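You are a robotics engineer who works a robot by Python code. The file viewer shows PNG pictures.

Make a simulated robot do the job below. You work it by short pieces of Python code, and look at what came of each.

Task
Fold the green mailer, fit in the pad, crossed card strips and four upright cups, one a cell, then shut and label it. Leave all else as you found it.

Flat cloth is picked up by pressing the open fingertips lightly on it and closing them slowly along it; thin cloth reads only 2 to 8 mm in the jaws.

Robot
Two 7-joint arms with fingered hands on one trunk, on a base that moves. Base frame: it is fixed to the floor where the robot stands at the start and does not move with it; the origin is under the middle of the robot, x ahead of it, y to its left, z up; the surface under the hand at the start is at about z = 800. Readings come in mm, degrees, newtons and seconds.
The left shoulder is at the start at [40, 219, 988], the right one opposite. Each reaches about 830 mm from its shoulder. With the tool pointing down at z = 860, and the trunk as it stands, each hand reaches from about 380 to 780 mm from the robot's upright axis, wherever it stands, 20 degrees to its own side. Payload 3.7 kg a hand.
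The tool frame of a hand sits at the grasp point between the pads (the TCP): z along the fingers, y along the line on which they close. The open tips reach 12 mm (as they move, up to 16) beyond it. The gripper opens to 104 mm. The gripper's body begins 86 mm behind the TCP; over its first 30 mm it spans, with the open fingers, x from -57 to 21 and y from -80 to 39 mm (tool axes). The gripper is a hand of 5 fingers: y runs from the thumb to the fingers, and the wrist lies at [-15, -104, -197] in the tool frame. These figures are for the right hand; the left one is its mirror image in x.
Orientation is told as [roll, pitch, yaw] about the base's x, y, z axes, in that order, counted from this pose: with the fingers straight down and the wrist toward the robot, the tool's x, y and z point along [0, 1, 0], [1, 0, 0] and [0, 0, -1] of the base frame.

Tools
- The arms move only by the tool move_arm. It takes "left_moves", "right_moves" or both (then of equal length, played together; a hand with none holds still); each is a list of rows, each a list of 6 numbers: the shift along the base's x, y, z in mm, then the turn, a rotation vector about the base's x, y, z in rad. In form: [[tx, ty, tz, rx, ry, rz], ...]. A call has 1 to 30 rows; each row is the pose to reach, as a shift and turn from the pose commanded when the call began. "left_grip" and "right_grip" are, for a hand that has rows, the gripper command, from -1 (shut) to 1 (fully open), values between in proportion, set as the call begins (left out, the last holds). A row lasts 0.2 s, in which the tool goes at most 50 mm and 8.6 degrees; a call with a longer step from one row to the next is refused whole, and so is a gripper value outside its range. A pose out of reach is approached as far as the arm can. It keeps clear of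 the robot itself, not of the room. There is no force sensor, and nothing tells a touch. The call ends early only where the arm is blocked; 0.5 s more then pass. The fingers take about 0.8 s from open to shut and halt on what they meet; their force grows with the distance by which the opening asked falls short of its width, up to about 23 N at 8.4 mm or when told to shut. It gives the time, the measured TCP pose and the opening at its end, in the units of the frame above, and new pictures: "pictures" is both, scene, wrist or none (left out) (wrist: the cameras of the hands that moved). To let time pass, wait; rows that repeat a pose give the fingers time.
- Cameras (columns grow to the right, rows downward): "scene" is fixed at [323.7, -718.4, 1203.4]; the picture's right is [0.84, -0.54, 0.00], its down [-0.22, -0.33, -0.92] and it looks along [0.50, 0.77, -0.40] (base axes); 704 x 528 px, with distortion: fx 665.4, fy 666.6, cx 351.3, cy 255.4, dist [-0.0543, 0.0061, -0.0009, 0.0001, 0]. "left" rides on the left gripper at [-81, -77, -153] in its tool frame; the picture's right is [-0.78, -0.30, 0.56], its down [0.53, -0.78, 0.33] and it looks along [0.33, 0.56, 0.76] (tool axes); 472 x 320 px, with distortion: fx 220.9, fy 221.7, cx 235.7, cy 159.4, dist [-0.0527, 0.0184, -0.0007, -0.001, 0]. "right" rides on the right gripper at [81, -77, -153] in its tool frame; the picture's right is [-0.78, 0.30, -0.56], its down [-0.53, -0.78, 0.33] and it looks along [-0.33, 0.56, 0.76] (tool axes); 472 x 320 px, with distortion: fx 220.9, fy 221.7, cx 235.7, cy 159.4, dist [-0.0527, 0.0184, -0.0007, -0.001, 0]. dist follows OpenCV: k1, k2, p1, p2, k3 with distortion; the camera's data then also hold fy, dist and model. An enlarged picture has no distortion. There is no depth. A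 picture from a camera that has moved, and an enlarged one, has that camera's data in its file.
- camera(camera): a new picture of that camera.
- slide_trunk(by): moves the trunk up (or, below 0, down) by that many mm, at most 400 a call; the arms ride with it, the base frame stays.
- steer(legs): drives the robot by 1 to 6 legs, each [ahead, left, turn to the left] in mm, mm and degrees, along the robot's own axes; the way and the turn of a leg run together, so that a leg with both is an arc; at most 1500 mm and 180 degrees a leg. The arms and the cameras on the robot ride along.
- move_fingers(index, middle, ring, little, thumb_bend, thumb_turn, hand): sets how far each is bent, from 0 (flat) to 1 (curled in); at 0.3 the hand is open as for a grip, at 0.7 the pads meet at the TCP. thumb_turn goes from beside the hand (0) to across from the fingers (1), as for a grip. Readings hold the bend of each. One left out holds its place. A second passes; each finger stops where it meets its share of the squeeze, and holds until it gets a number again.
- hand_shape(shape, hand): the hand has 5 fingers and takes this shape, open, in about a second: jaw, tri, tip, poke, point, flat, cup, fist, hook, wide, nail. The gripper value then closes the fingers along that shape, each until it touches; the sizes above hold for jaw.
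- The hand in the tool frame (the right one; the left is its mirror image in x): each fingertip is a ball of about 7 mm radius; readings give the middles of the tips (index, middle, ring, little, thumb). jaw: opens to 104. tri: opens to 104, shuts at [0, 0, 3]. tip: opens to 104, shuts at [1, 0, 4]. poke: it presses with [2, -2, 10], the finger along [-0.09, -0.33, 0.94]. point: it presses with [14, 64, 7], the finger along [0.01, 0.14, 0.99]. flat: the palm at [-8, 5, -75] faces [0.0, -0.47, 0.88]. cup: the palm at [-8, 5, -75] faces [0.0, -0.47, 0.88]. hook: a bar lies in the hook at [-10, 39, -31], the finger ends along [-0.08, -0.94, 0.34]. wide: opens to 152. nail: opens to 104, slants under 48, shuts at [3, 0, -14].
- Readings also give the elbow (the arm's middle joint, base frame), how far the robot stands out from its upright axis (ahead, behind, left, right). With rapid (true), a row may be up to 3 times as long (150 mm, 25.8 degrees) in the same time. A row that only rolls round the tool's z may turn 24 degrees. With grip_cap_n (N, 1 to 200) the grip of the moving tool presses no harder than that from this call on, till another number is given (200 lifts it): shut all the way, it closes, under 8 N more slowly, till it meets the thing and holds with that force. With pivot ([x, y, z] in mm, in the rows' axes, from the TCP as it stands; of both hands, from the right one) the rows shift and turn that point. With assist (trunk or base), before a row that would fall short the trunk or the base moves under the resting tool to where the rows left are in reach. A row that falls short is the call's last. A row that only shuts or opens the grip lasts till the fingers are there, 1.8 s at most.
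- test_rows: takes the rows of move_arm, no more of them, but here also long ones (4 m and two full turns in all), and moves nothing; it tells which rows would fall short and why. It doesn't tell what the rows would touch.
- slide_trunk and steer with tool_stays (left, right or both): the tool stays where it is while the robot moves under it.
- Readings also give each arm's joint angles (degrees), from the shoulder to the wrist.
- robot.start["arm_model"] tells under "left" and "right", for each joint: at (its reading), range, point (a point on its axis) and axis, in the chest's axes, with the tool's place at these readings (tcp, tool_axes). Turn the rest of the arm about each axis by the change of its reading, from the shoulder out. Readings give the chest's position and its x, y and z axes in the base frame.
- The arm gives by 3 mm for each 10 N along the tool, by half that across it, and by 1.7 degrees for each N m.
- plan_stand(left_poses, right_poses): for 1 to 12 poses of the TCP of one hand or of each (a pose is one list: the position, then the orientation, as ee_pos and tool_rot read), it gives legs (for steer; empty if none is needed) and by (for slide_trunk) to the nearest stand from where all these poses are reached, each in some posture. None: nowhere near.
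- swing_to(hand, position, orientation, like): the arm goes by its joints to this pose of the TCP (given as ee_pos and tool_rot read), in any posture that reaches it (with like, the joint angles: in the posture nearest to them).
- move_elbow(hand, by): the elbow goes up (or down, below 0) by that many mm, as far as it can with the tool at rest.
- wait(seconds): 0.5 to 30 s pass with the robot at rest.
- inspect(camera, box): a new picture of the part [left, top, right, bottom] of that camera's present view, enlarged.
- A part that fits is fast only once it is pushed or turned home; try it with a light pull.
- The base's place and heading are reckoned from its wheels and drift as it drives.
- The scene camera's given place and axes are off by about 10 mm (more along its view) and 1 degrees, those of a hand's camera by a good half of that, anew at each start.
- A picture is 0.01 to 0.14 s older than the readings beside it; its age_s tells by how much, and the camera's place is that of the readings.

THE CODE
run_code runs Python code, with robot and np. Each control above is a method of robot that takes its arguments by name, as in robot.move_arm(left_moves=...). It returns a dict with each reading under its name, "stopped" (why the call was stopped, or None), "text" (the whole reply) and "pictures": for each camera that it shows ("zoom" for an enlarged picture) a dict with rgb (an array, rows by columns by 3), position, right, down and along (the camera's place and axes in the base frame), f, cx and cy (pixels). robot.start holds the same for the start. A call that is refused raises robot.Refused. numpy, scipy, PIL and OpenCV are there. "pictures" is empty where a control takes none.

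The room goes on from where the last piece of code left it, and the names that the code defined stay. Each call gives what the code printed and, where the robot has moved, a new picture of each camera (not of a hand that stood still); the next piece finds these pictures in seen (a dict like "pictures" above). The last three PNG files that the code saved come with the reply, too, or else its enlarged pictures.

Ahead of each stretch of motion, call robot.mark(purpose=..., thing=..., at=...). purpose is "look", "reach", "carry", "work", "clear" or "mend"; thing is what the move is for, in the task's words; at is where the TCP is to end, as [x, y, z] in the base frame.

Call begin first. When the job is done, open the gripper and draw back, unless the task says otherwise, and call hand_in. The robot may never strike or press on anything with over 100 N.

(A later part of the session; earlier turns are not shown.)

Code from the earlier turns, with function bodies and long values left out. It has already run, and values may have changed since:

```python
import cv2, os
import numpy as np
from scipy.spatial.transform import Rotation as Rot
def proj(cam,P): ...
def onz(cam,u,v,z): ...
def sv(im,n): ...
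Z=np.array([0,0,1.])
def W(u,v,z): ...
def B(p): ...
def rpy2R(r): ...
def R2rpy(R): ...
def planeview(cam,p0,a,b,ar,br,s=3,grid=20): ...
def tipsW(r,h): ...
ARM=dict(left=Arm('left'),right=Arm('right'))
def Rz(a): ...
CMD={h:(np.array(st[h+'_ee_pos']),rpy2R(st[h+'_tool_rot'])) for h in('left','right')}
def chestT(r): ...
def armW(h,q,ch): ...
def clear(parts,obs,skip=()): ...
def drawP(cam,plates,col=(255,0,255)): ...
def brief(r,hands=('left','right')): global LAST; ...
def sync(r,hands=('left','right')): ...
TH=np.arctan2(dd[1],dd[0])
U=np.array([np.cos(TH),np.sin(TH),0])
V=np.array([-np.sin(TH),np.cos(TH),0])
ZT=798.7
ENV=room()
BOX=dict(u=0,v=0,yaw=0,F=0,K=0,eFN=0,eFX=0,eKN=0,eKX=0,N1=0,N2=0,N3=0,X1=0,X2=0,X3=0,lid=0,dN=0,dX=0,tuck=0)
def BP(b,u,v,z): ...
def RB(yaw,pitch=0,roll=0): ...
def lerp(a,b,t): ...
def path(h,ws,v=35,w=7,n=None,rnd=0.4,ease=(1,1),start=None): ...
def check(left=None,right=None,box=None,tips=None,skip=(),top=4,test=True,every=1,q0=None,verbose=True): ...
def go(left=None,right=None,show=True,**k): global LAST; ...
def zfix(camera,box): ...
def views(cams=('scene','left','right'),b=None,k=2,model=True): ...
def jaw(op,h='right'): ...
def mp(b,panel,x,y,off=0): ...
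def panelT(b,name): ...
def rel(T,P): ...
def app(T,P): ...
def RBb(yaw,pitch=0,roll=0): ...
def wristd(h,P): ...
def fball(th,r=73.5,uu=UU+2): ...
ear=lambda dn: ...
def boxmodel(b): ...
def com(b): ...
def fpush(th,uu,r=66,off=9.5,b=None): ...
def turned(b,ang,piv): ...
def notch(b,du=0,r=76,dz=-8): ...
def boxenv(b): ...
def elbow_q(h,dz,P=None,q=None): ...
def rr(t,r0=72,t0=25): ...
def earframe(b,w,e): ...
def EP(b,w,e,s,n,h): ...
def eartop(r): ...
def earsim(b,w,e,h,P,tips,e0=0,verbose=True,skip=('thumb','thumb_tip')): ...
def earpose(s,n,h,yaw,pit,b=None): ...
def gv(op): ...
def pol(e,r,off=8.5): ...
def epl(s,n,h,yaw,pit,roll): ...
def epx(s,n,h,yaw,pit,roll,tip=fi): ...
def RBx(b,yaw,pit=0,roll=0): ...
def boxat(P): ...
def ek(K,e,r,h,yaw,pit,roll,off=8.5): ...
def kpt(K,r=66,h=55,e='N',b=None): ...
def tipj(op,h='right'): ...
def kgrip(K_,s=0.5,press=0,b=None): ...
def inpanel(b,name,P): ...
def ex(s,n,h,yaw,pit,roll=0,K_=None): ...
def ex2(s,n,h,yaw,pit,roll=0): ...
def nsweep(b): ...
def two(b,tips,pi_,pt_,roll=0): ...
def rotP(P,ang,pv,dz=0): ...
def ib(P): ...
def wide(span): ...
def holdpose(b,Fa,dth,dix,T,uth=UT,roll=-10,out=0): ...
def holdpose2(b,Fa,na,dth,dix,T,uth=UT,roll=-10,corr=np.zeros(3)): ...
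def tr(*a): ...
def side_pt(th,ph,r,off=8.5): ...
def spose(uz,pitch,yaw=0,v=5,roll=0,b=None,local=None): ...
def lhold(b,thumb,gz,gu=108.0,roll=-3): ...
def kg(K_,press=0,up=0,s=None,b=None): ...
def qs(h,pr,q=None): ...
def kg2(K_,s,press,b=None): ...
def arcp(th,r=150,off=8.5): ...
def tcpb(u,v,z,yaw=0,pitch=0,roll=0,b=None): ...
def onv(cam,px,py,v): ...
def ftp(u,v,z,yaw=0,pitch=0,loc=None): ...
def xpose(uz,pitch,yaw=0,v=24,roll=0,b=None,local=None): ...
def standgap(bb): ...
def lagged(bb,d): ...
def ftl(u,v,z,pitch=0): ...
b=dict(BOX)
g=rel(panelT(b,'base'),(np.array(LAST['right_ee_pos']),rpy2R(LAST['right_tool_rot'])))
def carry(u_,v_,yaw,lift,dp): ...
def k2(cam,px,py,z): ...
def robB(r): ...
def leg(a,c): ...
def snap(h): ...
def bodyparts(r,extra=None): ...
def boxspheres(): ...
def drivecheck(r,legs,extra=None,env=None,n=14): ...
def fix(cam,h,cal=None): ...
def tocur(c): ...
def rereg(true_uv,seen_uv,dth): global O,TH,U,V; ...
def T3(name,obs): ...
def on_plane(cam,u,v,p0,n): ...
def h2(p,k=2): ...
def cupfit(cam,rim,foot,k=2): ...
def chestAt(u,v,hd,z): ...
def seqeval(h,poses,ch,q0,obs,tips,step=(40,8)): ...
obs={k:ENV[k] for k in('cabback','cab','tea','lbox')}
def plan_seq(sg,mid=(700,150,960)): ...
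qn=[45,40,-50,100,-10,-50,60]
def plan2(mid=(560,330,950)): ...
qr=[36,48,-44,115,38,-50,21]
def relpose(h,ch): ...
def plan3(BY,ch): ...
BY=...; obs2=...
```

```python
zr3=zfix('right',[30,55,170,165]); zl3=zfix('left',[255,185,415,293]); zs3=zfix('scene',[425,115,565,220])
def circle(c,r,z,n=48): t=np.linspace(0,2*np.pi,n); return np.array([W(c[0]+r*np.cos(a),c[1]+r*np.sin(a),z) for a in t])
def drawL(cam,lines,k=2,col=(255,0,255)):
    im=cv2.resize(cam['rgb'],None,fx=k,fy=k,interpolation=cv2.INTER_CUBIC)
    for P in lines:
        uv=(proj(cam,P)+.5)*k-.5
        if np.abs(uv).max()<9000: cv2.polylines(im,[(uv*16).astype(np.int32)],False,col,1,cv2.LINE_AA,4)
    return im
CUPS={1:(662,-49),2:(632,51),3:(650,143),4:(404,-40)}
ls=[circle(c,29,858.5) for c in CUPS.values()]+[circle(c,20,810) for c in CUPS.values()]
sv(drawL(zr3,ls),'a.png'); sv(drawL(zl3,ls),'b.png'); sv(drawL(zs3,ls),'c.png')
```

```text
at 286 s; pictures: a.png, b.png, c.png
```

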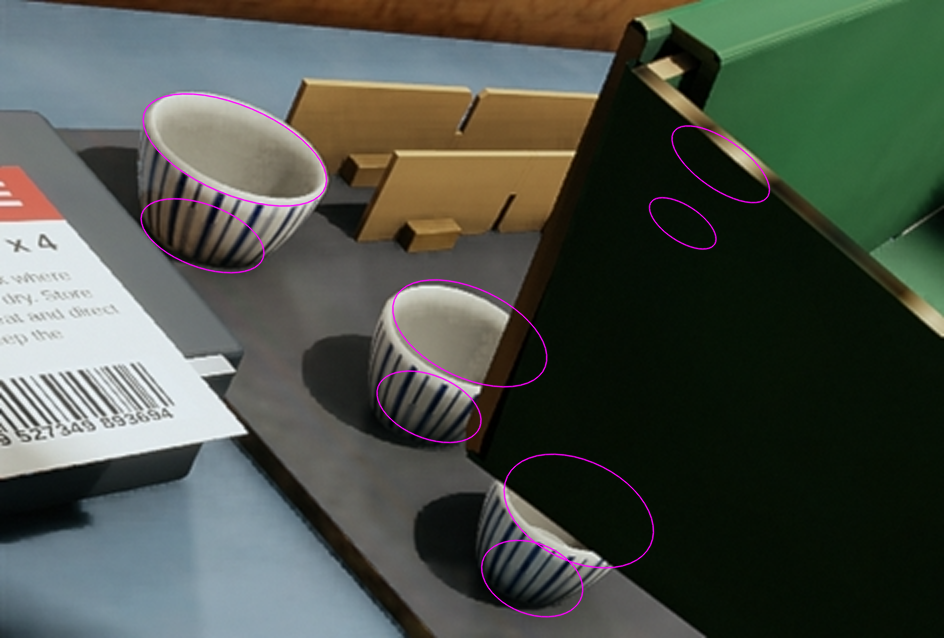

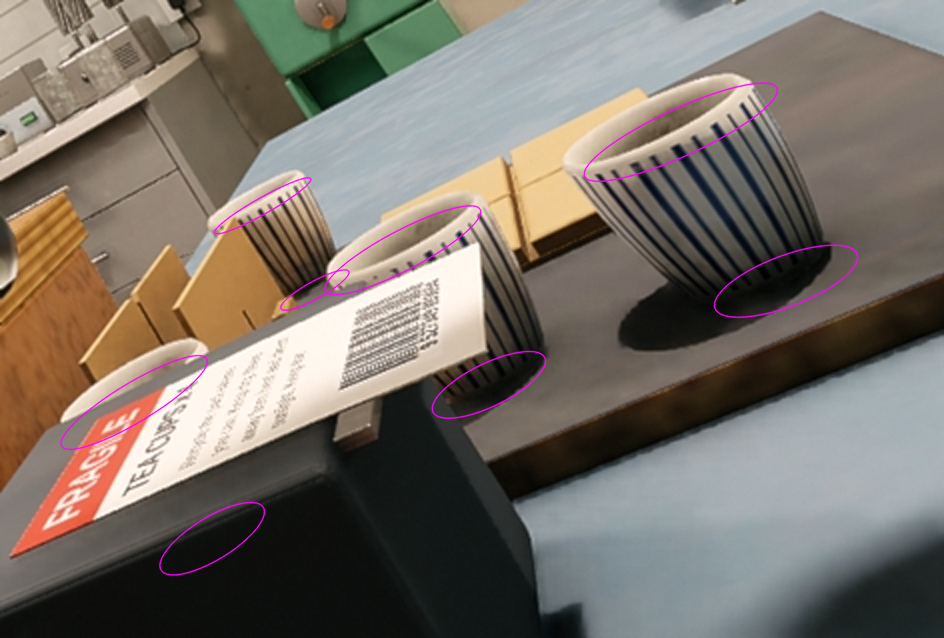

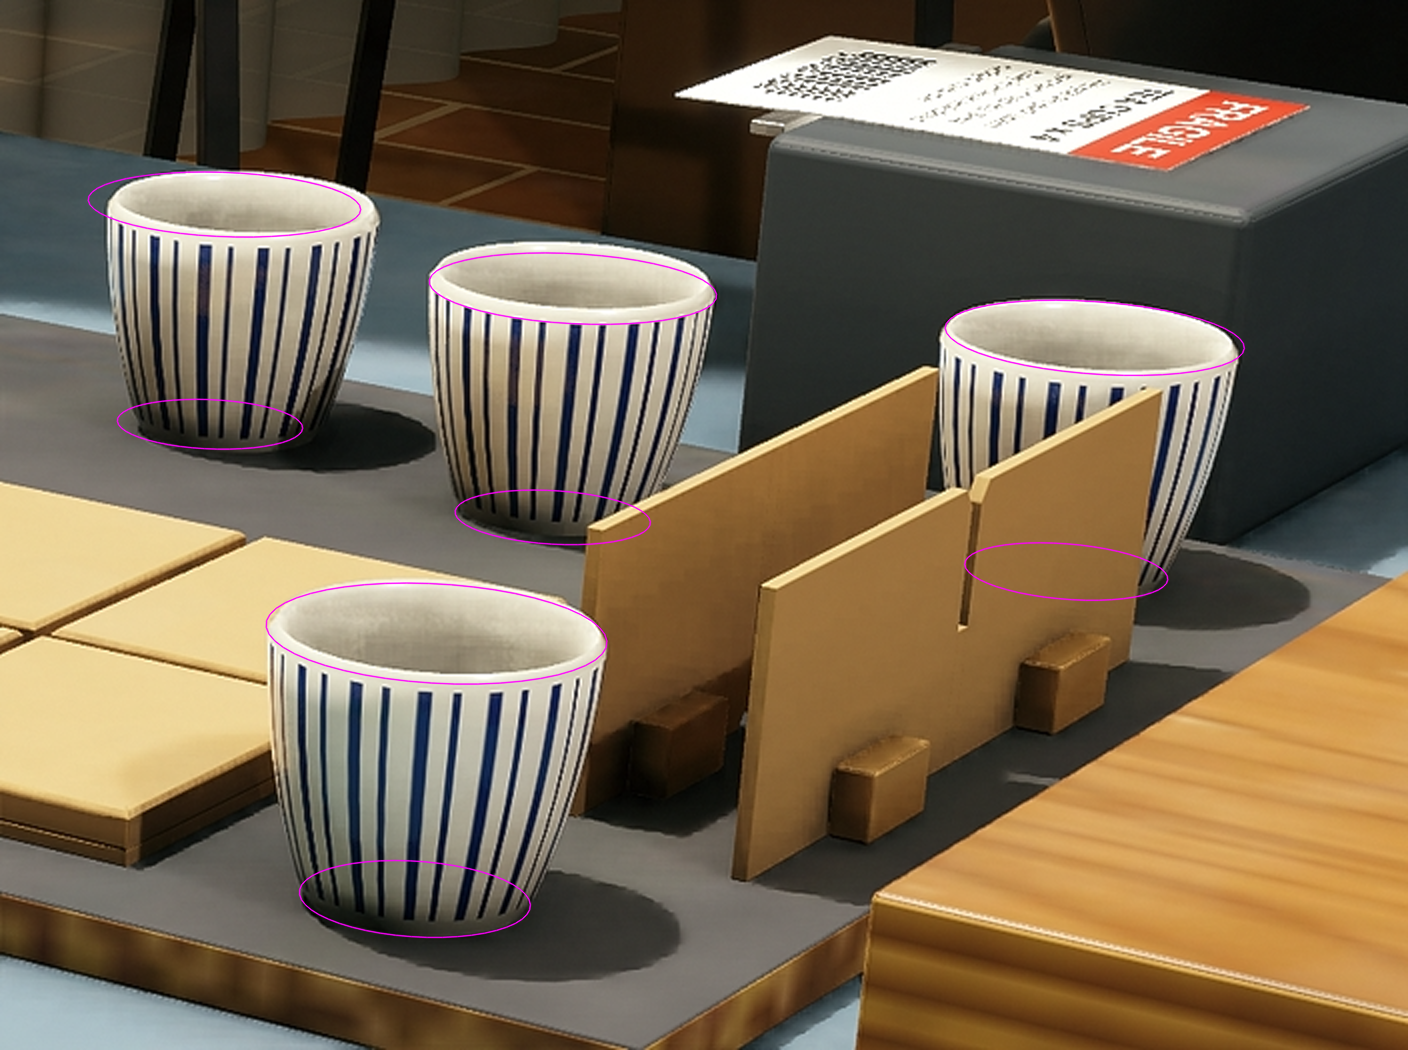

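```python
CUPS={1:(663,-48),2:(640,55),3:(652,138),4:(404,-40)}
a=robB(LAST); wp=[(1290,680,-125),(640,830,-47)]
legs=[]
for c in wp: legs.append(leg(a,c)); a=np.array(c,float)
drivecheck(LAST,legs,{'box':boxspheres()})
robot.mark(purpose='carry',thing='green mailer',at=[float(x) for x in app(panelT(dict(b,u=776,v=334,yaw=45),'base'),g)[0]])
r=robot.steer(legs=legs); brief(r); sync(r); print(robB(r), r['stands out'])
Lc=snap('left'); Rr=snap('right')
sv(planeview(Rr,W(0,0,ZT),U,V,(300,1000),(-250,550),s=1.2,grid=50),'a.png')
sv(cv2.resize(Rr['rgb'],None,fx=2.5,fy=2.5,interpolation=cv2.INTER_CUBIC),'b.png')
```

```text
[-136. -459.   54.] -> [1290.  680. -125.] [((123.9, 'l:thumb_tip', np.float64(0.08)), 'lbox'), ((132.7, 'l:thumb_tip', np.float64(0.08)), 'label'), ((146.9, 'l:thumb_tip', np.float64(0.08)), 'table')]
[-211. -690.   78.] -> [640. 830. -47.] [((80.2, 'base', np.float64(1.0)), 'table'), ((264.7, 'r:upper', np.float64(1.0)), 'tray'), ((299.0, 'box', np.float64(0.69)), 'label'), ((308.9, 'box', np.float64(0.54)), 'lbox')]
t 293.1 stopped: None robot [1043.2, 986.2, -29.7] chest [1045.2, 985.6, 1191.5]
  left B [1099.9  596.9  974.8] rpyB [ -0.4 -67.9 -49.5] open 43.1 q [36, 52, -85, 125, -66, -80, 104] elbowB [1128. 1013. 1025.]
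  right B [ 887.7  353.9 1153.1] rpyB [ -4.4 -22.  -26.1] open 0.0 q [66, 42, -36, 121, 50, -86, 32] elbowB [ 520.  370. 1106.]
[669.94799946 847.09726999 -49.84284048] [552.0, 323.0, 521.0, 500.0]
at 293 s; pictures: scene, right, left, a.png, b.png
```

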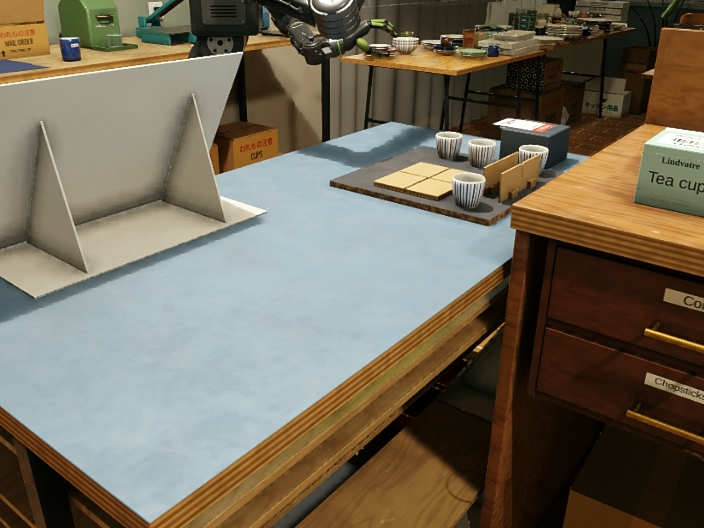

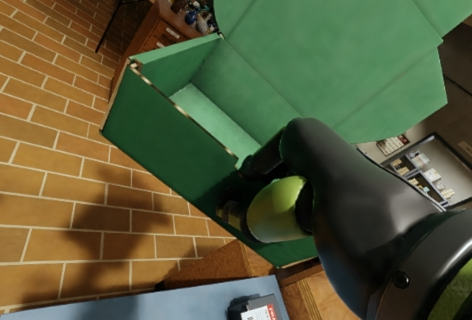

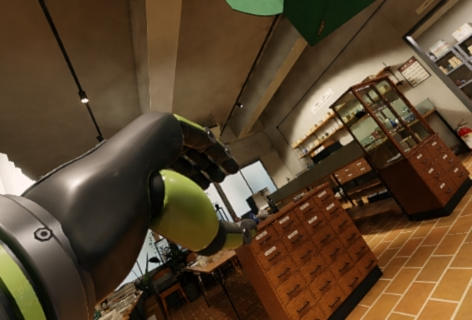

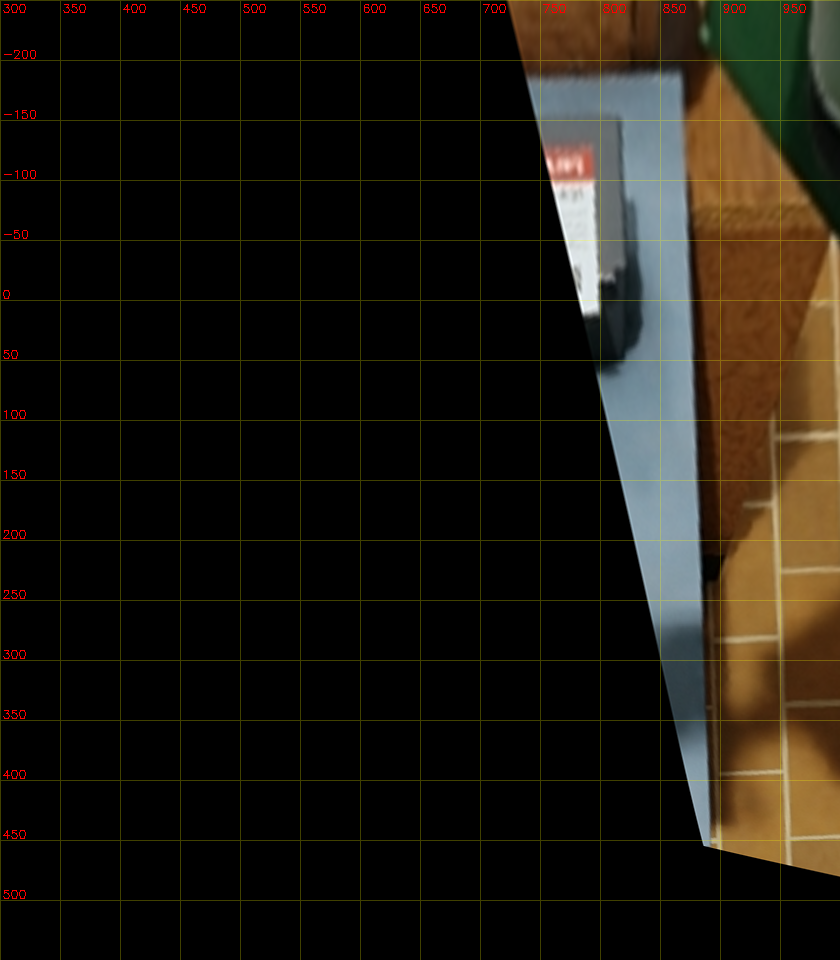

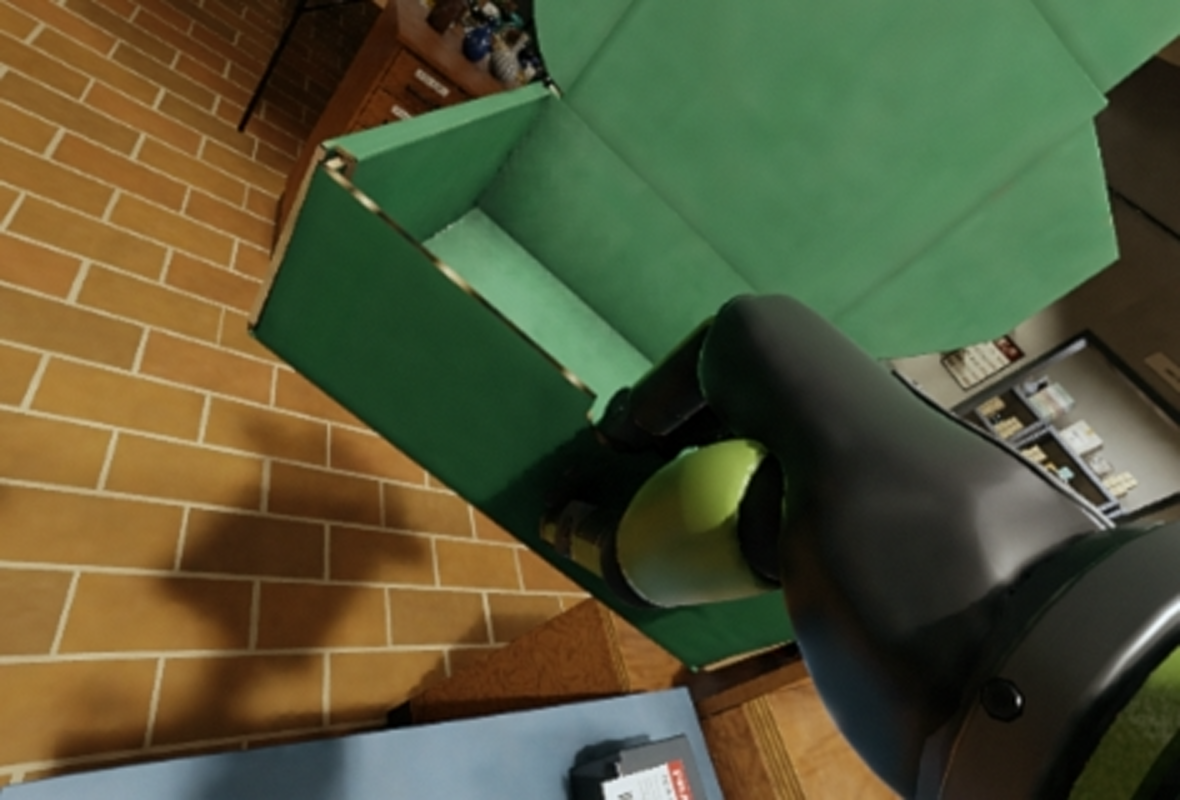

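```python
ze=zfix('right',[200,255,300,320]); sv(cv2.resize(ze['rgb'],None,fx=2,fy=2),'a.png')
c1=B(onz(Rr,686/2.5,687/2.5,ZT)); c2=B(onz(Rr,0,785/2.5,ZT)); print(c1.round(1),c2.round(1),np.degrees(np.arctan2(-(c2-c1)[0],(c2-c1)[1])))
print('label B',B(onz(Rr,603/2.5,781/2.5,874)).round(1),'label D',B(onz(Rr,682/2.5,761/2.5,874)).round(1))
# scene camera: left thumb tip and fingers against the readings
zt=zfix('scene',[300,0,420,90]); 
T=tipsW(LAST,'left'); im=zt['rgb'].copy()
for p in proj(zt,T): cv2.circle(im,(int(p[0]),int(p[1])),4,(255,0,255),1)
sv(im,'b.png')
```

```text
[ 865.7 -189.7  798.7] [892.1 455.6 798.7] -2.340510611337748
label B [801.3  85.4 874. ] label D [793.3 -29.9 874. ]
at 293 s; pictures: a.png, b.png
```

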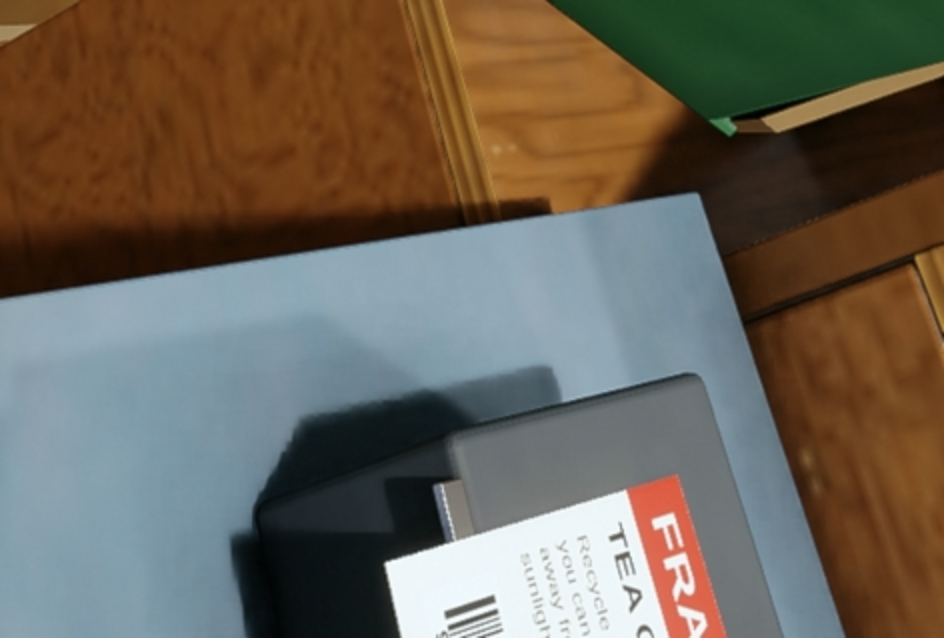

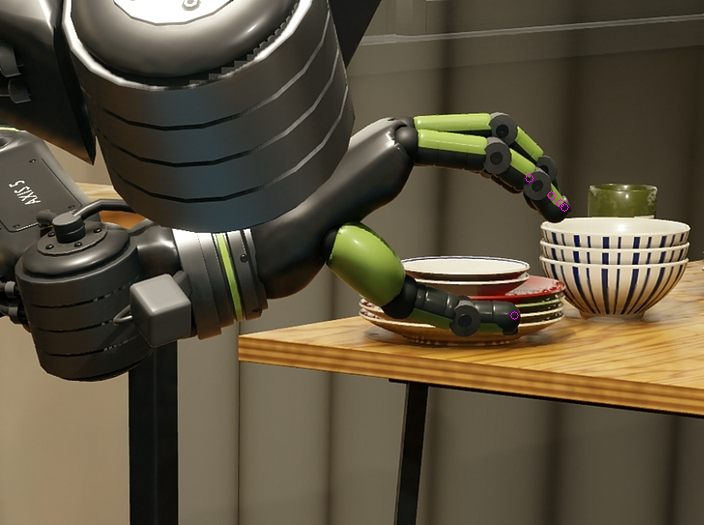

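```python
rereg((901,-188),(865.8,-191.0),-2.33)
a=robB(LAST); print(a)
l1=leg(a,(590,768,-45)); drivecheck(LAST,[l1],{'box':boxspheres()})
r=robot.steer(legs=[l1]); brief(r); sync(r); print(robB(r), r['stands out'])
Rr=snap('right')
sv(planeview(Rr,W(0,0,ZT),U,V,(300,1000),(-250,550),s=1.2,grid=50),'a.png')
```

```text
[663.10611393 841.27666205 -47.51284048]
[   2. -103.    3.] -> [590. 768. -45.] [((18.0, 'base', np.float64(1.0)), 'table'), ((238.9, 'base', np.float64(1.0)), 'standfoot'), ((239.3, 'base', np.float64(1.0)), 'stand'), ((248.0, 'r:upper', np.float64(0.85)), 'tray')]
t 294.8 stopped: None robot [996.8, 897.4, -27.1] chest [999.9, 894.6, 1193.0]
  left B [1042.8  558.1  973.1] rpyB [ -0.2 -67.9 -44.8] open 43.1 q [36, 52, -85, 125, -66, -80, 104] elbowB [1036.  980. 1021.]
  right B [ 850.8  298.1 1152.3] rpyB [ -4.4 -22.  -21.2] open 0.0 q [66, 42, -36, 121, 50, -86, 32] elbowB [ 486.  281. 1108.]
[591.76579945 770.92782034 -44.91284048] [553.0, 323.0, 520.0, 501.0]
at 295 s; pictures: scene, right, left, a.png
```

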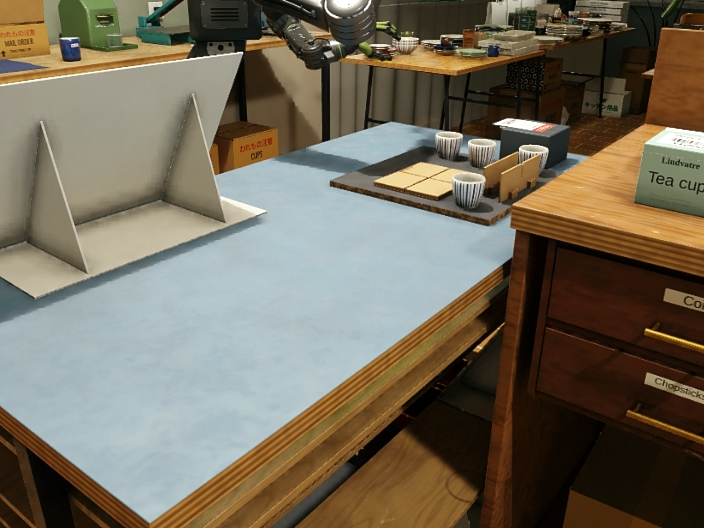

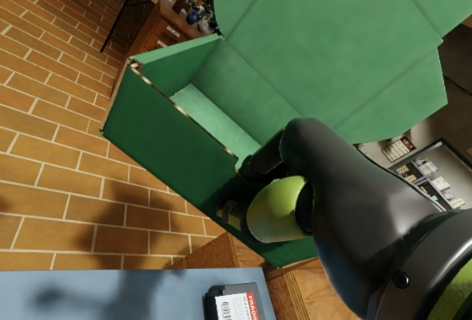

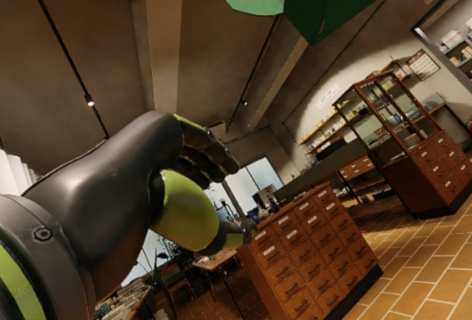

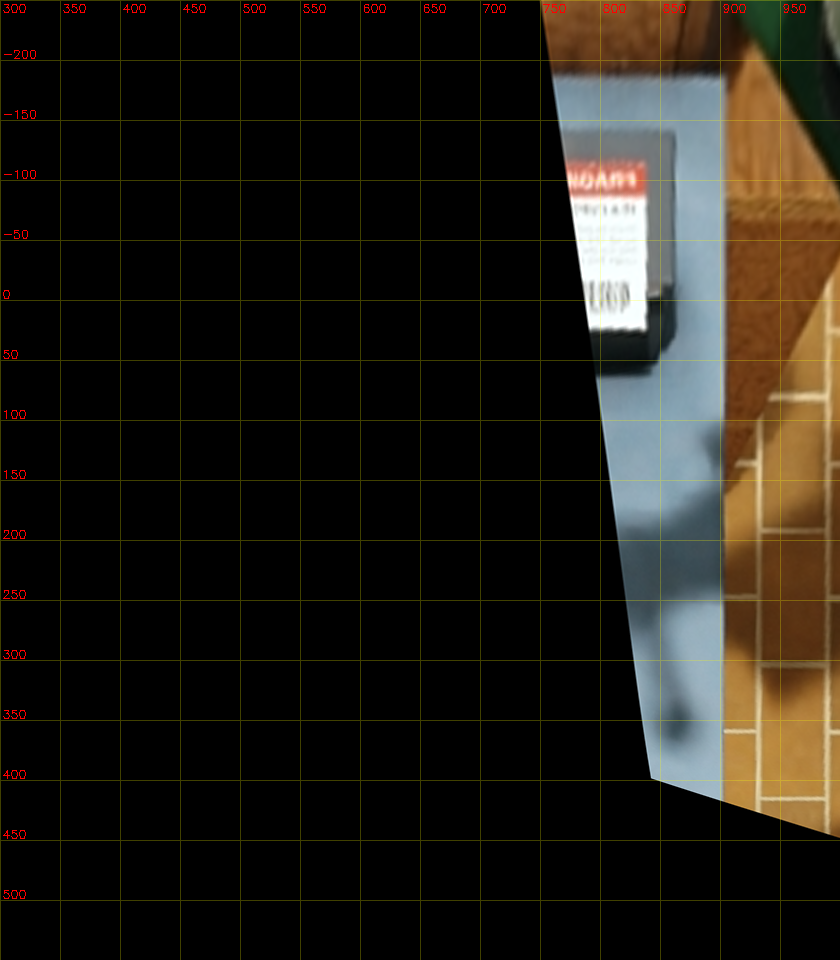

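```python
def held_model(T,bb=None):
    "box model whose base panel has pose T"
    bb=bb or b; T0=panelT(bb,'base'); R=T[1]@T0[1].T
    return {k:(T[0]+R@(v[0]-T0[0]),R@v[1],R@v[2],v[3],v[4]) for k,v in boxmodel(bb).items()}
def inv(T): return -T[1].T@T[0],T[1].T
Tb=app(CMD['right'],inv(g)); Tb=(Tb[0],Tb[1])
Rr=snap('right'); Lc=snap('left')
def up(cam,k):
    c=dict(cam); c['rgb']=cv2.resize(cam['rgb'],None,fx=k,fy=k,interpolation=cv2.INTER_CUBIC); c['f']=cam['f']*k
    if 'fy' in cam: c['fy']=cam['fy']*k
    c['cx']=(cam['cx']+.5)*k-.5; c['cy']=(cam['cy']+.5)*k-.5; return c
RU=up(Rr,2.5); LU=up(Lc,2.5)
sv(RU['rgb'],'a.png'); sv(LU['rgb'],'b.png')
```

```text
at 295 s; pictures: a.png, b.png
```

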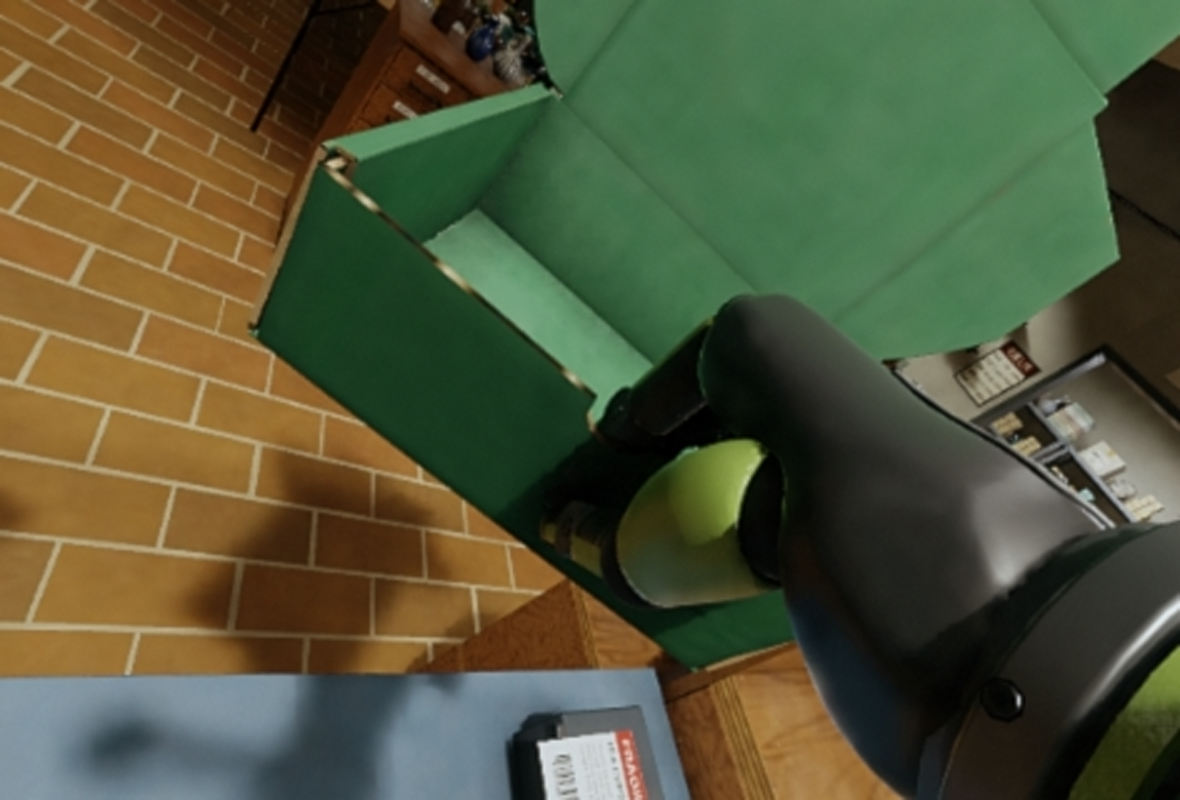

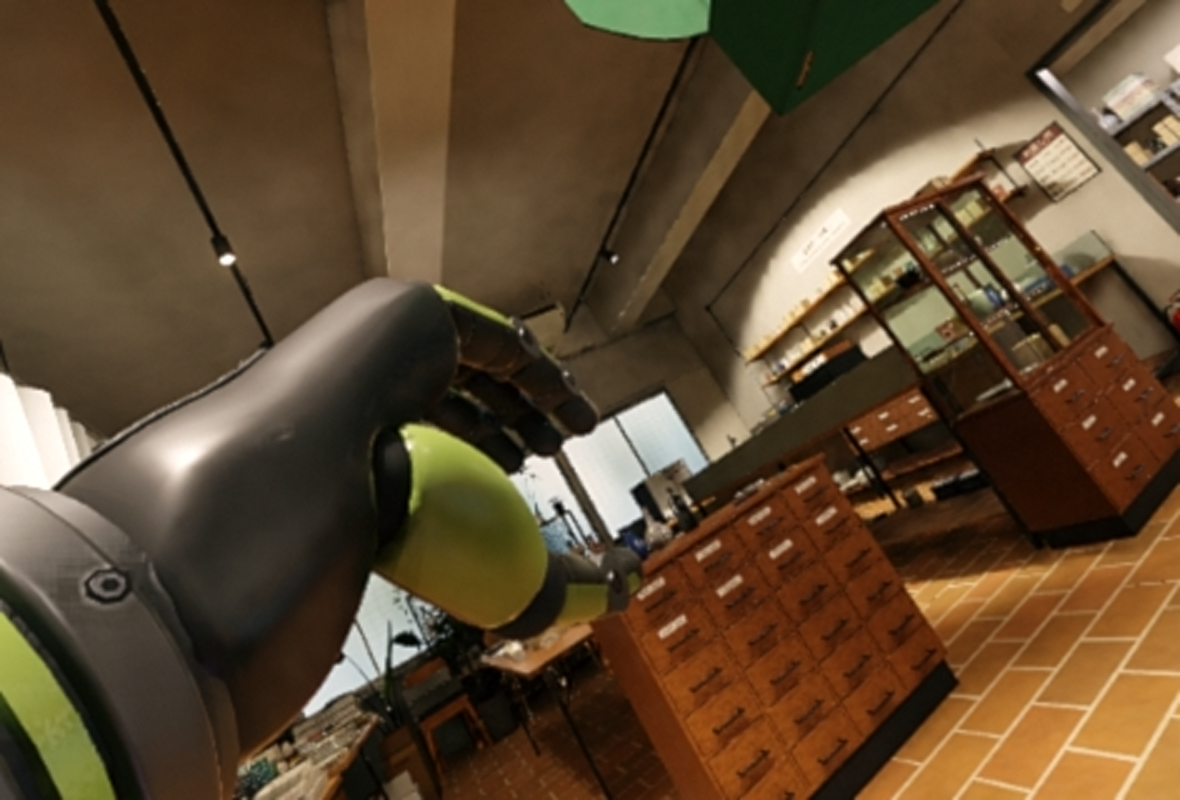

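```python
from scipy.optimize import least_squares
def fit6(T0,obs,verbose=True):
    "obs: (cam,(px,py),local point)"
    def pose(x): return T0[0]+x[:3],Rot.from_rotvec(np.radians(x[3:])).as_matrix()@T0[1]
    def f(x):
        p,R=pose(x); r=[]
        for cam,uv,l in obs:
            P=p+R@np.asarray(l,float); d=(P-cam['position'])@cam['along']; r+=list((proj(cam,P)-uv)*d/cam['f'])
        return np.array(r)
    o=least_squares(f,np.zeros(6))
    if verbose: print('res',np.linalg.norm(o.fun.reshape(-1,2),axis=1).round(1))
    return pose(o.x)
T0=panelT(b,'base'); loc=lambda *m: T0[1].T@(mp(b,*m)-T0[0])
Tb=fit6(Tb,[(RU,(257,334),(106,87.8,-1)),(RU,(697,671),(-106,87.8,-1)),(RU,(328,165),loc('F',105,78.1,-1.5)),(RU,(476,208),(99.3,-84.8,1.5)),(RU,(1106,102),loc('tuck',-92,0,1.5)),(RU,(1118,259),loc('dN',69.5,138.5,1.5)),(LU,(780,114),(107.5,-87.8,-1.5))])
print(B(Tb[0]).round(1),Rot.from_matrix(Rz(-np.degrees(TH))@Tb[1]).as_euler('xyz',degrees=True).round(1))
sv(drawP(RU,held_model(Tb))['rgb'],'a.png')
act=(np.array(LAST['right_ee_pos']),rpy2R(LAST['right_tool_rot']))
g2=rel(Tb,act); print(g2[0].round(1))
```

```text
res [3.  1.  3.4 2.3 1.8 1.5 2.5]
[ 934.9  259.3 1127.1] [-5.8  2.3 59.3]
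[-10.6  89.1  33.9]
at 295 s; pictures: a.png
```

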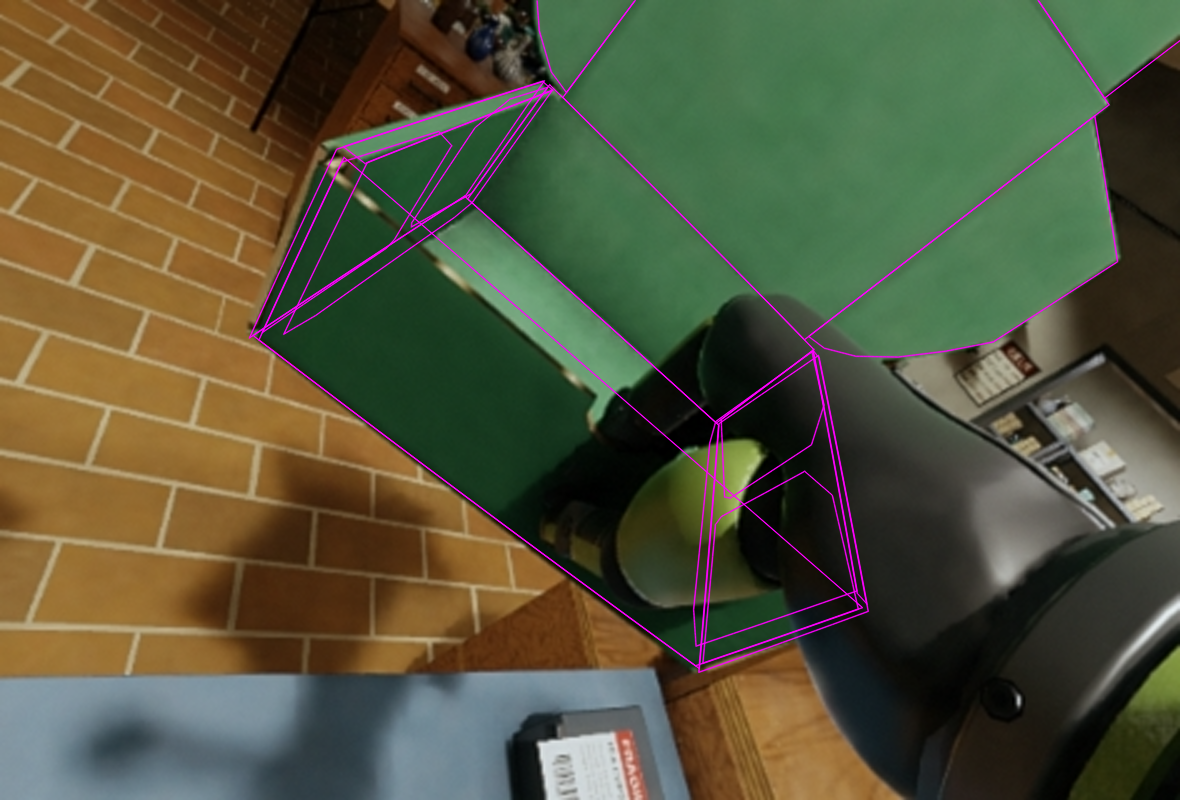

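```python
BOX.update(b); BOX.update(u=777,v=335,yaw=45,F=87); BOX.pop('z',None)
G=app(panelT(BOX,'base'),g2); print(B(G[0]).round(1),R2rpy(Rz(-np.degrees(TH))@G[1]).round(1))
def campose(h,P):
    "camera data for a hand pose"
    c=snap_cache[h]; p0,R0=snap_pose[h]; R=P[1]@R0.T; d=dict(c)
    d['position']=P[0]+R@(c['position']-p0)
    for k in('right','down','along'): d[k]=R@c[k]
    return d
snap_cache={'left':Lc,'right':Rr}; snap_pose={h:(np.array(LAST[h+'_ee_pos']),rpy2R(LAST[h+'_tool_rot'])) for h in ARM}
for cb,yw,pt in [((330,110,370),-105,-20),((330,110,370),-120,-20),((320,60,380),-125,-15)]:
    R=RB(yw,pt); PL=(BP(BOX,*cb)-R@np.array([-81,-77,-153.]),R); c=campose('left',PL)
    print(ib(PL[0]),wristd('left',PL).round(),[proj(c,P).round().tolist() for P in (BP(BOX,0,0,20),BP(BOX,-100,-85,80),BP(BOX,100,85,80),BP(BOX,100,-85,80),BP(BOX,0,-100,320),W(470,78,820),W(786,88,874))])
```

```text
[706.5 390.5 834.1] [ -1.  -16.7 -36.8]
[262.5 -22.5 252.6] 351.0 [[358.0, 136.0], [310.0, 96.0], [409.0, 148.0], [297.0, 167.0], [224.0, 31.0], [370.0, 28.0], [282.0, 94.0]]
[230.5  -0.5 252.6] 370.0 [[316.0, 159.0], [267.0, 128.0], [362.0, 164.0], [267.0, 197.0], [178.0, 77.0], [308.0, 66.0], [241.0, 129.0]]
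[221.8 -39.6 252.1] 426.0 [[318.0, 146.0], [263.0, 119.0], [375.0, 146.0], [275.0, 189.0], [173.0, 65.0], [295.0, 55.0], [233.0, 122.0]]
at 295 s; pictures: none, as the robot has not moved
```

```python
R=RB(-105,-20); PLOOK=(BP(BOX,335,120,370)-R@np.array([-81,-77,-153.]),R)
pr=path('right',[(G[0]+110*Z+W(8,-5,0)-W(0,0,0),G[1]),(G[0]+25*Z,G[1]),(G[0]-0.5*Z,G[1])],v=38)
pl=path('left',[PLOOK],n=len(pr))
bl=[]
for P in pr:
    T=app(P,inv(g2)); p=B(T[0]); bl.append(dict(BOX,u=p[0],v=p[1],z=p[2],yaw=Rot.from_matrix(Rz(-np.degrees(TH))@T[1]).as_euler('xyz',degrees=True)[2]))
sk=[(k,'F') for k in('thumb','thumb_tip','index','index_tip','middle','middle_tip','ring','ring_tip','little','little_tip')]
wl,q=check(left=pl,right=pr,box=bl,skip=sk,top=8)
print([w for w in wl if w[1][0]=='l'][:3])
```

```text
12 rows; closest: [(13.7, 'r:thumb_tip', 'base', 0), (14.0, 'r:index_tip', 'base', 0), (15.1, 'r:palm', 'F', 0), (16.2, 'r:middle_tip', 'base', 0), (18.1, 'r:thumb', 'base', 0), (19.6, 'r:index', 'base', 0), (19.7, 'r:ring_tip', 'base', 0), (21.6, 'r:middle', 'base', 0)]
  arm: [(216.9, 'l:cam', 'r:cam', 5), (256.7, 'l:index', 'r:palm', 5), (259.6, 'l:palm', 'r:cam', 4)]
   left q [121, 55, -127, 120, 108, -15, -8] elbow [1075.  949. 1286.]
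   right q [-25, -21, 11, 139, 13, -63, -34] elbow [468. 737. 914.]
  IK short [('right', 4, 8, 2), ('right', 5, 19, 4), ('right', 6, 28, 6), ('right', 7, 34, 6), ('right', 8, 31, 3), ('right', 9, 12, 1)]
   ['right hand would fall short: row 5, 6, 7, 8, 9, 10, 11, 12 (row 5: joint 4 at its end (1 is at the shoulder); short by 10.0 mm and 1.0 degrees; another posture of the arm reaches the last pose; with assist the robot looks for a place from which the rows are in reach)']
[(103.4, 'l:middle', 'dX', 9), (105.1, 'l:middle_tip', 'dX', 10), (105.7, 'l:ring', 'dX', 9)]
at 295 s; pictures: scene
```

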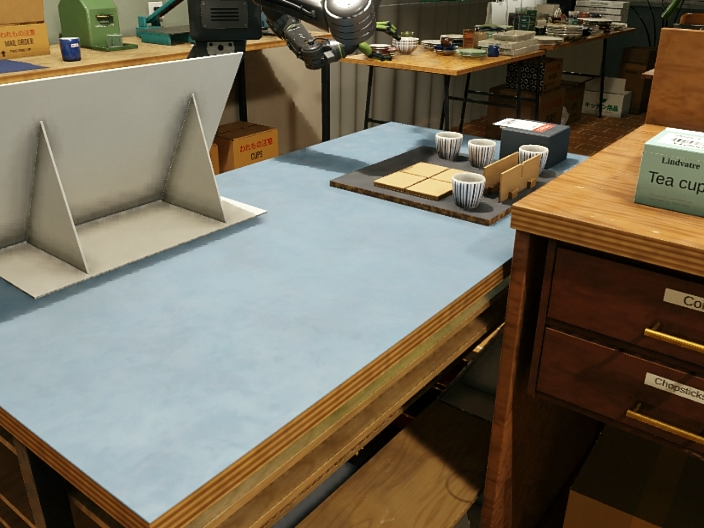

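```python
print(wristd('right',G))
c0=CMD['right']
def mixR(t): return lerp(c0,G,t)[1]
pr=path('right',[(W(825,325,1010),mixR(.25)),(W(775,350,885),mixR(.6)),(W(712,387,848),G[1]),(G[0]-0.5*Z,G[1])],v=38)
qs('right',pr)
R=RB(-100,-25); PLOOK=(BP(BOX,345,130,340)-R@np.array([-81,-77,-153.]),R); print(ib(PLOOK[0]))
c=campose('left',PLOOK); print([proj(c,P).round().tolist() for P in (BP(BOX,0,0,20),BP(BOX,-100,-85,80),BP(BOX,100,85,80),BP(BOX,100,-85,80))])
pl=path('left',[PLOOK],n=len(pr)); qs('left',pl)
```

```text
252.44437019583472
[62, 43, -36, 123, 48, -85, 33] [ 26.2 -73.8 336.4] 326.0 0
[57, 45, -37, 127, 44, -82, 36] [ 26.4 -64.8 302. ] 309.0 0
[51, 46, -39, 130, 39, -80, 38] [ 26.6 -55.7 267.5] 296.0 0
[45, 48, -40, 132, 33, -77, 40] [ 26.  -46.  233.3] 286.0 0
[39, 49, -41, 133, 28, -74, 43] [ 24.1 -34.8 199.6] 279.0 0
[33, 51, -43, 135, 21, -71, 46] [ 20.5 -22.  166.6] 274.0 0
[26, 52, -44, 135, 15, -68, 49] [ 15.9  -8.2 134.1] 272.0 0
[20, 53, -45, 135, 8, -66, 52] [ 10.8   8.2 103. ] 271.0 0
[13, 54, -45, 136, 1, -64, 57] [ 4.2 31.6 77.2] 265.0 0
[6, 56, -45, 139, -5, -65, 61] [-3.7 61.8 60.2] 253.0 0
[1, 57, -46, 140, -11, -65, 65] [-9.3 83.5 45.9] 248.0 0
[-1, 57, -46, 139, -14, -63, 66] [-10.6  89.1  34.9] 253.0 0
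[281.3 -13.5 233.9]
[[371.0, 133.0], [326.0, 92.0], [420.0, 142.0], [304.0, 159.0]]
[37, 54, -85, 126, -64, -77, 104] [342.6 -29.4 177.2] 312.0 0
[40, 58, -86, 130, -59, -70, 103] [336.5 -27.8 182.8] 296.0 0
[44, 61, -85, 133, -53, -63, 101] [330.5 -26.3 188.4] 283.0 0
[48, 64, -85, 134, -45, -56, 99] [324.4 -24.7 194. ] 274.0 0
[52, 67, -85, 136, -36, -48, 95] [318.3 -23.1 199.6] 269.0 0
[58, 69, -86, 136, -26, -40, 90] [312.3 -21.5 205.3] 268.0 0
[65, 70, -88, 135, -13, -33, 83] [306.2 -19.9 210.9] 272.0 0
[74, 70, -92, 133, 2, -27, 73] [300.1 -18.4 216.5] 279.0 0
[86, 69, -101, 131, 20, -22, 61] [294.1 -16.8 222.1] 291.0 0
[102, 66, -114, 128, 39, -16, 49] [288.  -15.2 227.7] 305.0 0
[115, 61, -127, 125, 55, -10, 39] [283.5 -14.  231.9] 318.0 0
[123, 57, -136, 124, 62, -5, 35] [281.3 -13.5 233.9] 325.0 0
at 295 s; pictures: none, as the robot has not moved
```

```python
for cb,yw,pt in [((340,60,350),-108,-20),((350,30,330),-112,-22),((360,0,330),-118,-22),((340,40,300),-110,-25)]:
    R=RB(yw,pt); PL=(BP(BOX,*cb)-R@np.array([-81,-77,-153.]),R); c=campose('left',PL)
    pl=path('left',[PL],n=len(pr)); wl,q=check(left=pl,right=pr,test=False,verbose=False)
    print(ib(PL[0]),wristd('left',PL).round(),q['left'].round(),B(armW('left',q['left'],chestT(LAST))['fore'][0,:3]).round(),[proj(c,P).round().tolist() for P in (BP(BOX,0,0,20),BP(BOX,-100,-85,80),BP(BOX,100,85,80),BP(BOX,100,-85,80))])
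```

```text
[265.7 -68.8 232.6] 405.0 [ 126.   39. -144.  105.   18.   15.   86.] [1061.  878. 1333.] [[372.0, 122.0], [317.0, 85.0], [442.0, 125.0], [311.0, 156.0]]
[263.2 -94.9 217. ] 442.0 [ 119.   37. -142.   95.   20.   23.   80.] [1070.  856. 1309.] [[378.0, 118.0], [318.0, 85.0], [458.0, 110.0], [318.0, 153.0]]
[ 260.6 -115.1  217. ] 479.0 [ 111.   36. -132.   84.    4.   33.   91.] [1078.  843. 1278.] [[372.0, 117.0], [310.0, 89.0], [455.0, 100.0], [320.0, 152.0]]
[252.4 -90.2 193.9] 432.0 [ 109.   42. -130.   98.    9.   16.   85.] [1085.  872. 1262.] [[383.0, 120.0], [321.0, 84.0], [468.0, 109.0], [315.0, 154.0]]
at 295 s; pictures: none, as the robot has not moved
```

```python
R=RB(-108,-22); PLOOK=(BP(BOX,365,75,330)-R@np.array([-81,-77,-153.]),R); c=campose('left',PLOOK)
print(ib(PLOOK[0]),[proj(c,P).round().tolist() for P in (BP(BOX,0,0,20),BP(BOX,-100,-85,80),BP(BOX,100,85,80),BP(BOX,100,-85,80))])
pl=path('left',[PLOOK],n=len(pr))
bl=[]
for P in pr:
    T=app(P,inv(g2)); p=B(T[0]); bl.append(dict(BOX,u=p[0],v=p[1],z=p[2],yaw=Rot.from_matrix(Rz(-np.degrees(TH))@T[1]).as_euler('xyz',degrees=True)[2]))
wl,q=check(left=pl,right=pr,box=bl,skip=sk,top=3)
print([w for w in wl if w[1][0]=='l'][:3])
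def plate_spheres(M,step=12):
    out={}
    for k,(o,a_,c_,poly,t) in M.items():
        P=np.array([o+x*a_+y*c_ for x,y in poly]); S=[]
        for i in range(len(P)):
            n=int(np.linalg.norm(P[i]-P[i-1])/step)+1; S+=list(np.linspace(P[i-1],P[i],n,endpoint=False))
        out[k]=np.hstack([np.array(S),np.full((len(S),1),t)])
    return out
print([clear(plate_spheres(held_model(app(P,inv(g2)))),{k:ENV[k] for k in('tray','label','lbox')})[0] for P in pr])
```

```text
[287.1 -55.6 217. ] [[365.0, 116.0], [313.0, 81.0], [426.0, 112.0], [304.0, 146.0]]
12 rows; closest: [(13.5, 'r:thumb_tip', 'base', 0), (13.7, 'r:index_tip', 'base', 0), (14.8, 'r:palm', 'F', 0)]
  arm: [(220.8, 'l:cam', 'r:cam', 5), (241.2, 'l:index', 'r:palm', 6), (245.1, 'l:palm', 'r:cam', 4)]
   left q [124, 45, -144, 107, 19, 15, 79] elbow [1071.  906. 1312.]
   right q [-1, 57, -46, 139, -14, -63, 66] elbow [ 292.  396. 1007.]
   ['every row is in reach']
[(94.0, 'l:index', 'dX', 11), (95.0, 'l:middle', 'dX', 11), (95.4, 'l:index_tip', 'dX', 11)]
[(254.1, 'N1', 'label'), (223.3, 'N1', 'label'), (193.2, 'N1', 'label'), (164.2, 'N1', 'label'), (136.3, 'N1', 'label'), (110.3, 'N1', 'label'), (87.8, 'base', 'label'), (72.0, 'N1', 'tray'), (49.2, 'N1', 'tray'), (31.8, 'N1', 'tray'), (19.4, 'N1', 'tray'), (18.0, 'N1', 'tray')]
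at 295 s; pictures: scene
```

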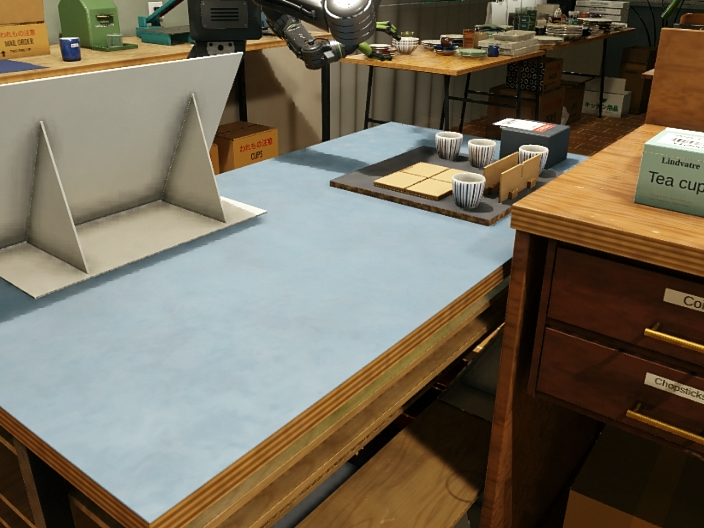

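```python
print([w for w in wl if w[2] in('stand','gusF')][:2])
robot.mark(purpose='carry',thing='green mailer',at=[float(x) for x in G[0]])
r=go(left=pl,right=pr)
vw=views(('scene','left','right'))
```

```text
[]
t 297.7 stopped: None robot [996.8, 897.5, -27.1] chest [999.6, 895.7, 1191.0]
  left B [1019.6  500.2 1017.3] rpyB [   0.   -21.8 -107.8] open 43.1 q [126, 44, -146, 108, 22, 15, 77] elbowB [1067.  908. 1318.]
  right B [709.3 392.7 836. ] rpyB [ -1.  -16.6 -36.7] open 0.0 q [0, 57, -46, 140, -13, -64, 66] elbowB [ 293.  395. 1010.]
   left lag [0.2 1.5 1.6] deg 0.3 tipsB [[1005.9, 475.3, 1024.1], [1021.3, 470.3, 1024.5], [1037.0, 465.6, 1028.1], [1052.2, 462.8, 1040.3], [1027.5, 525.8, 1003.7]]
   right lag [2.8 2.2 2.4] deg 0.1 tipsB [[716.9, 395.0, 832.6], [705.5, 382.3, 834.1], [693.1, 370.2, 837.0], [680.9, 361.8, 849.7], [705.7, 396.5, 830.8]]
at 298 s; pictures: scene, right, left, a.png, b.png, c.png
```

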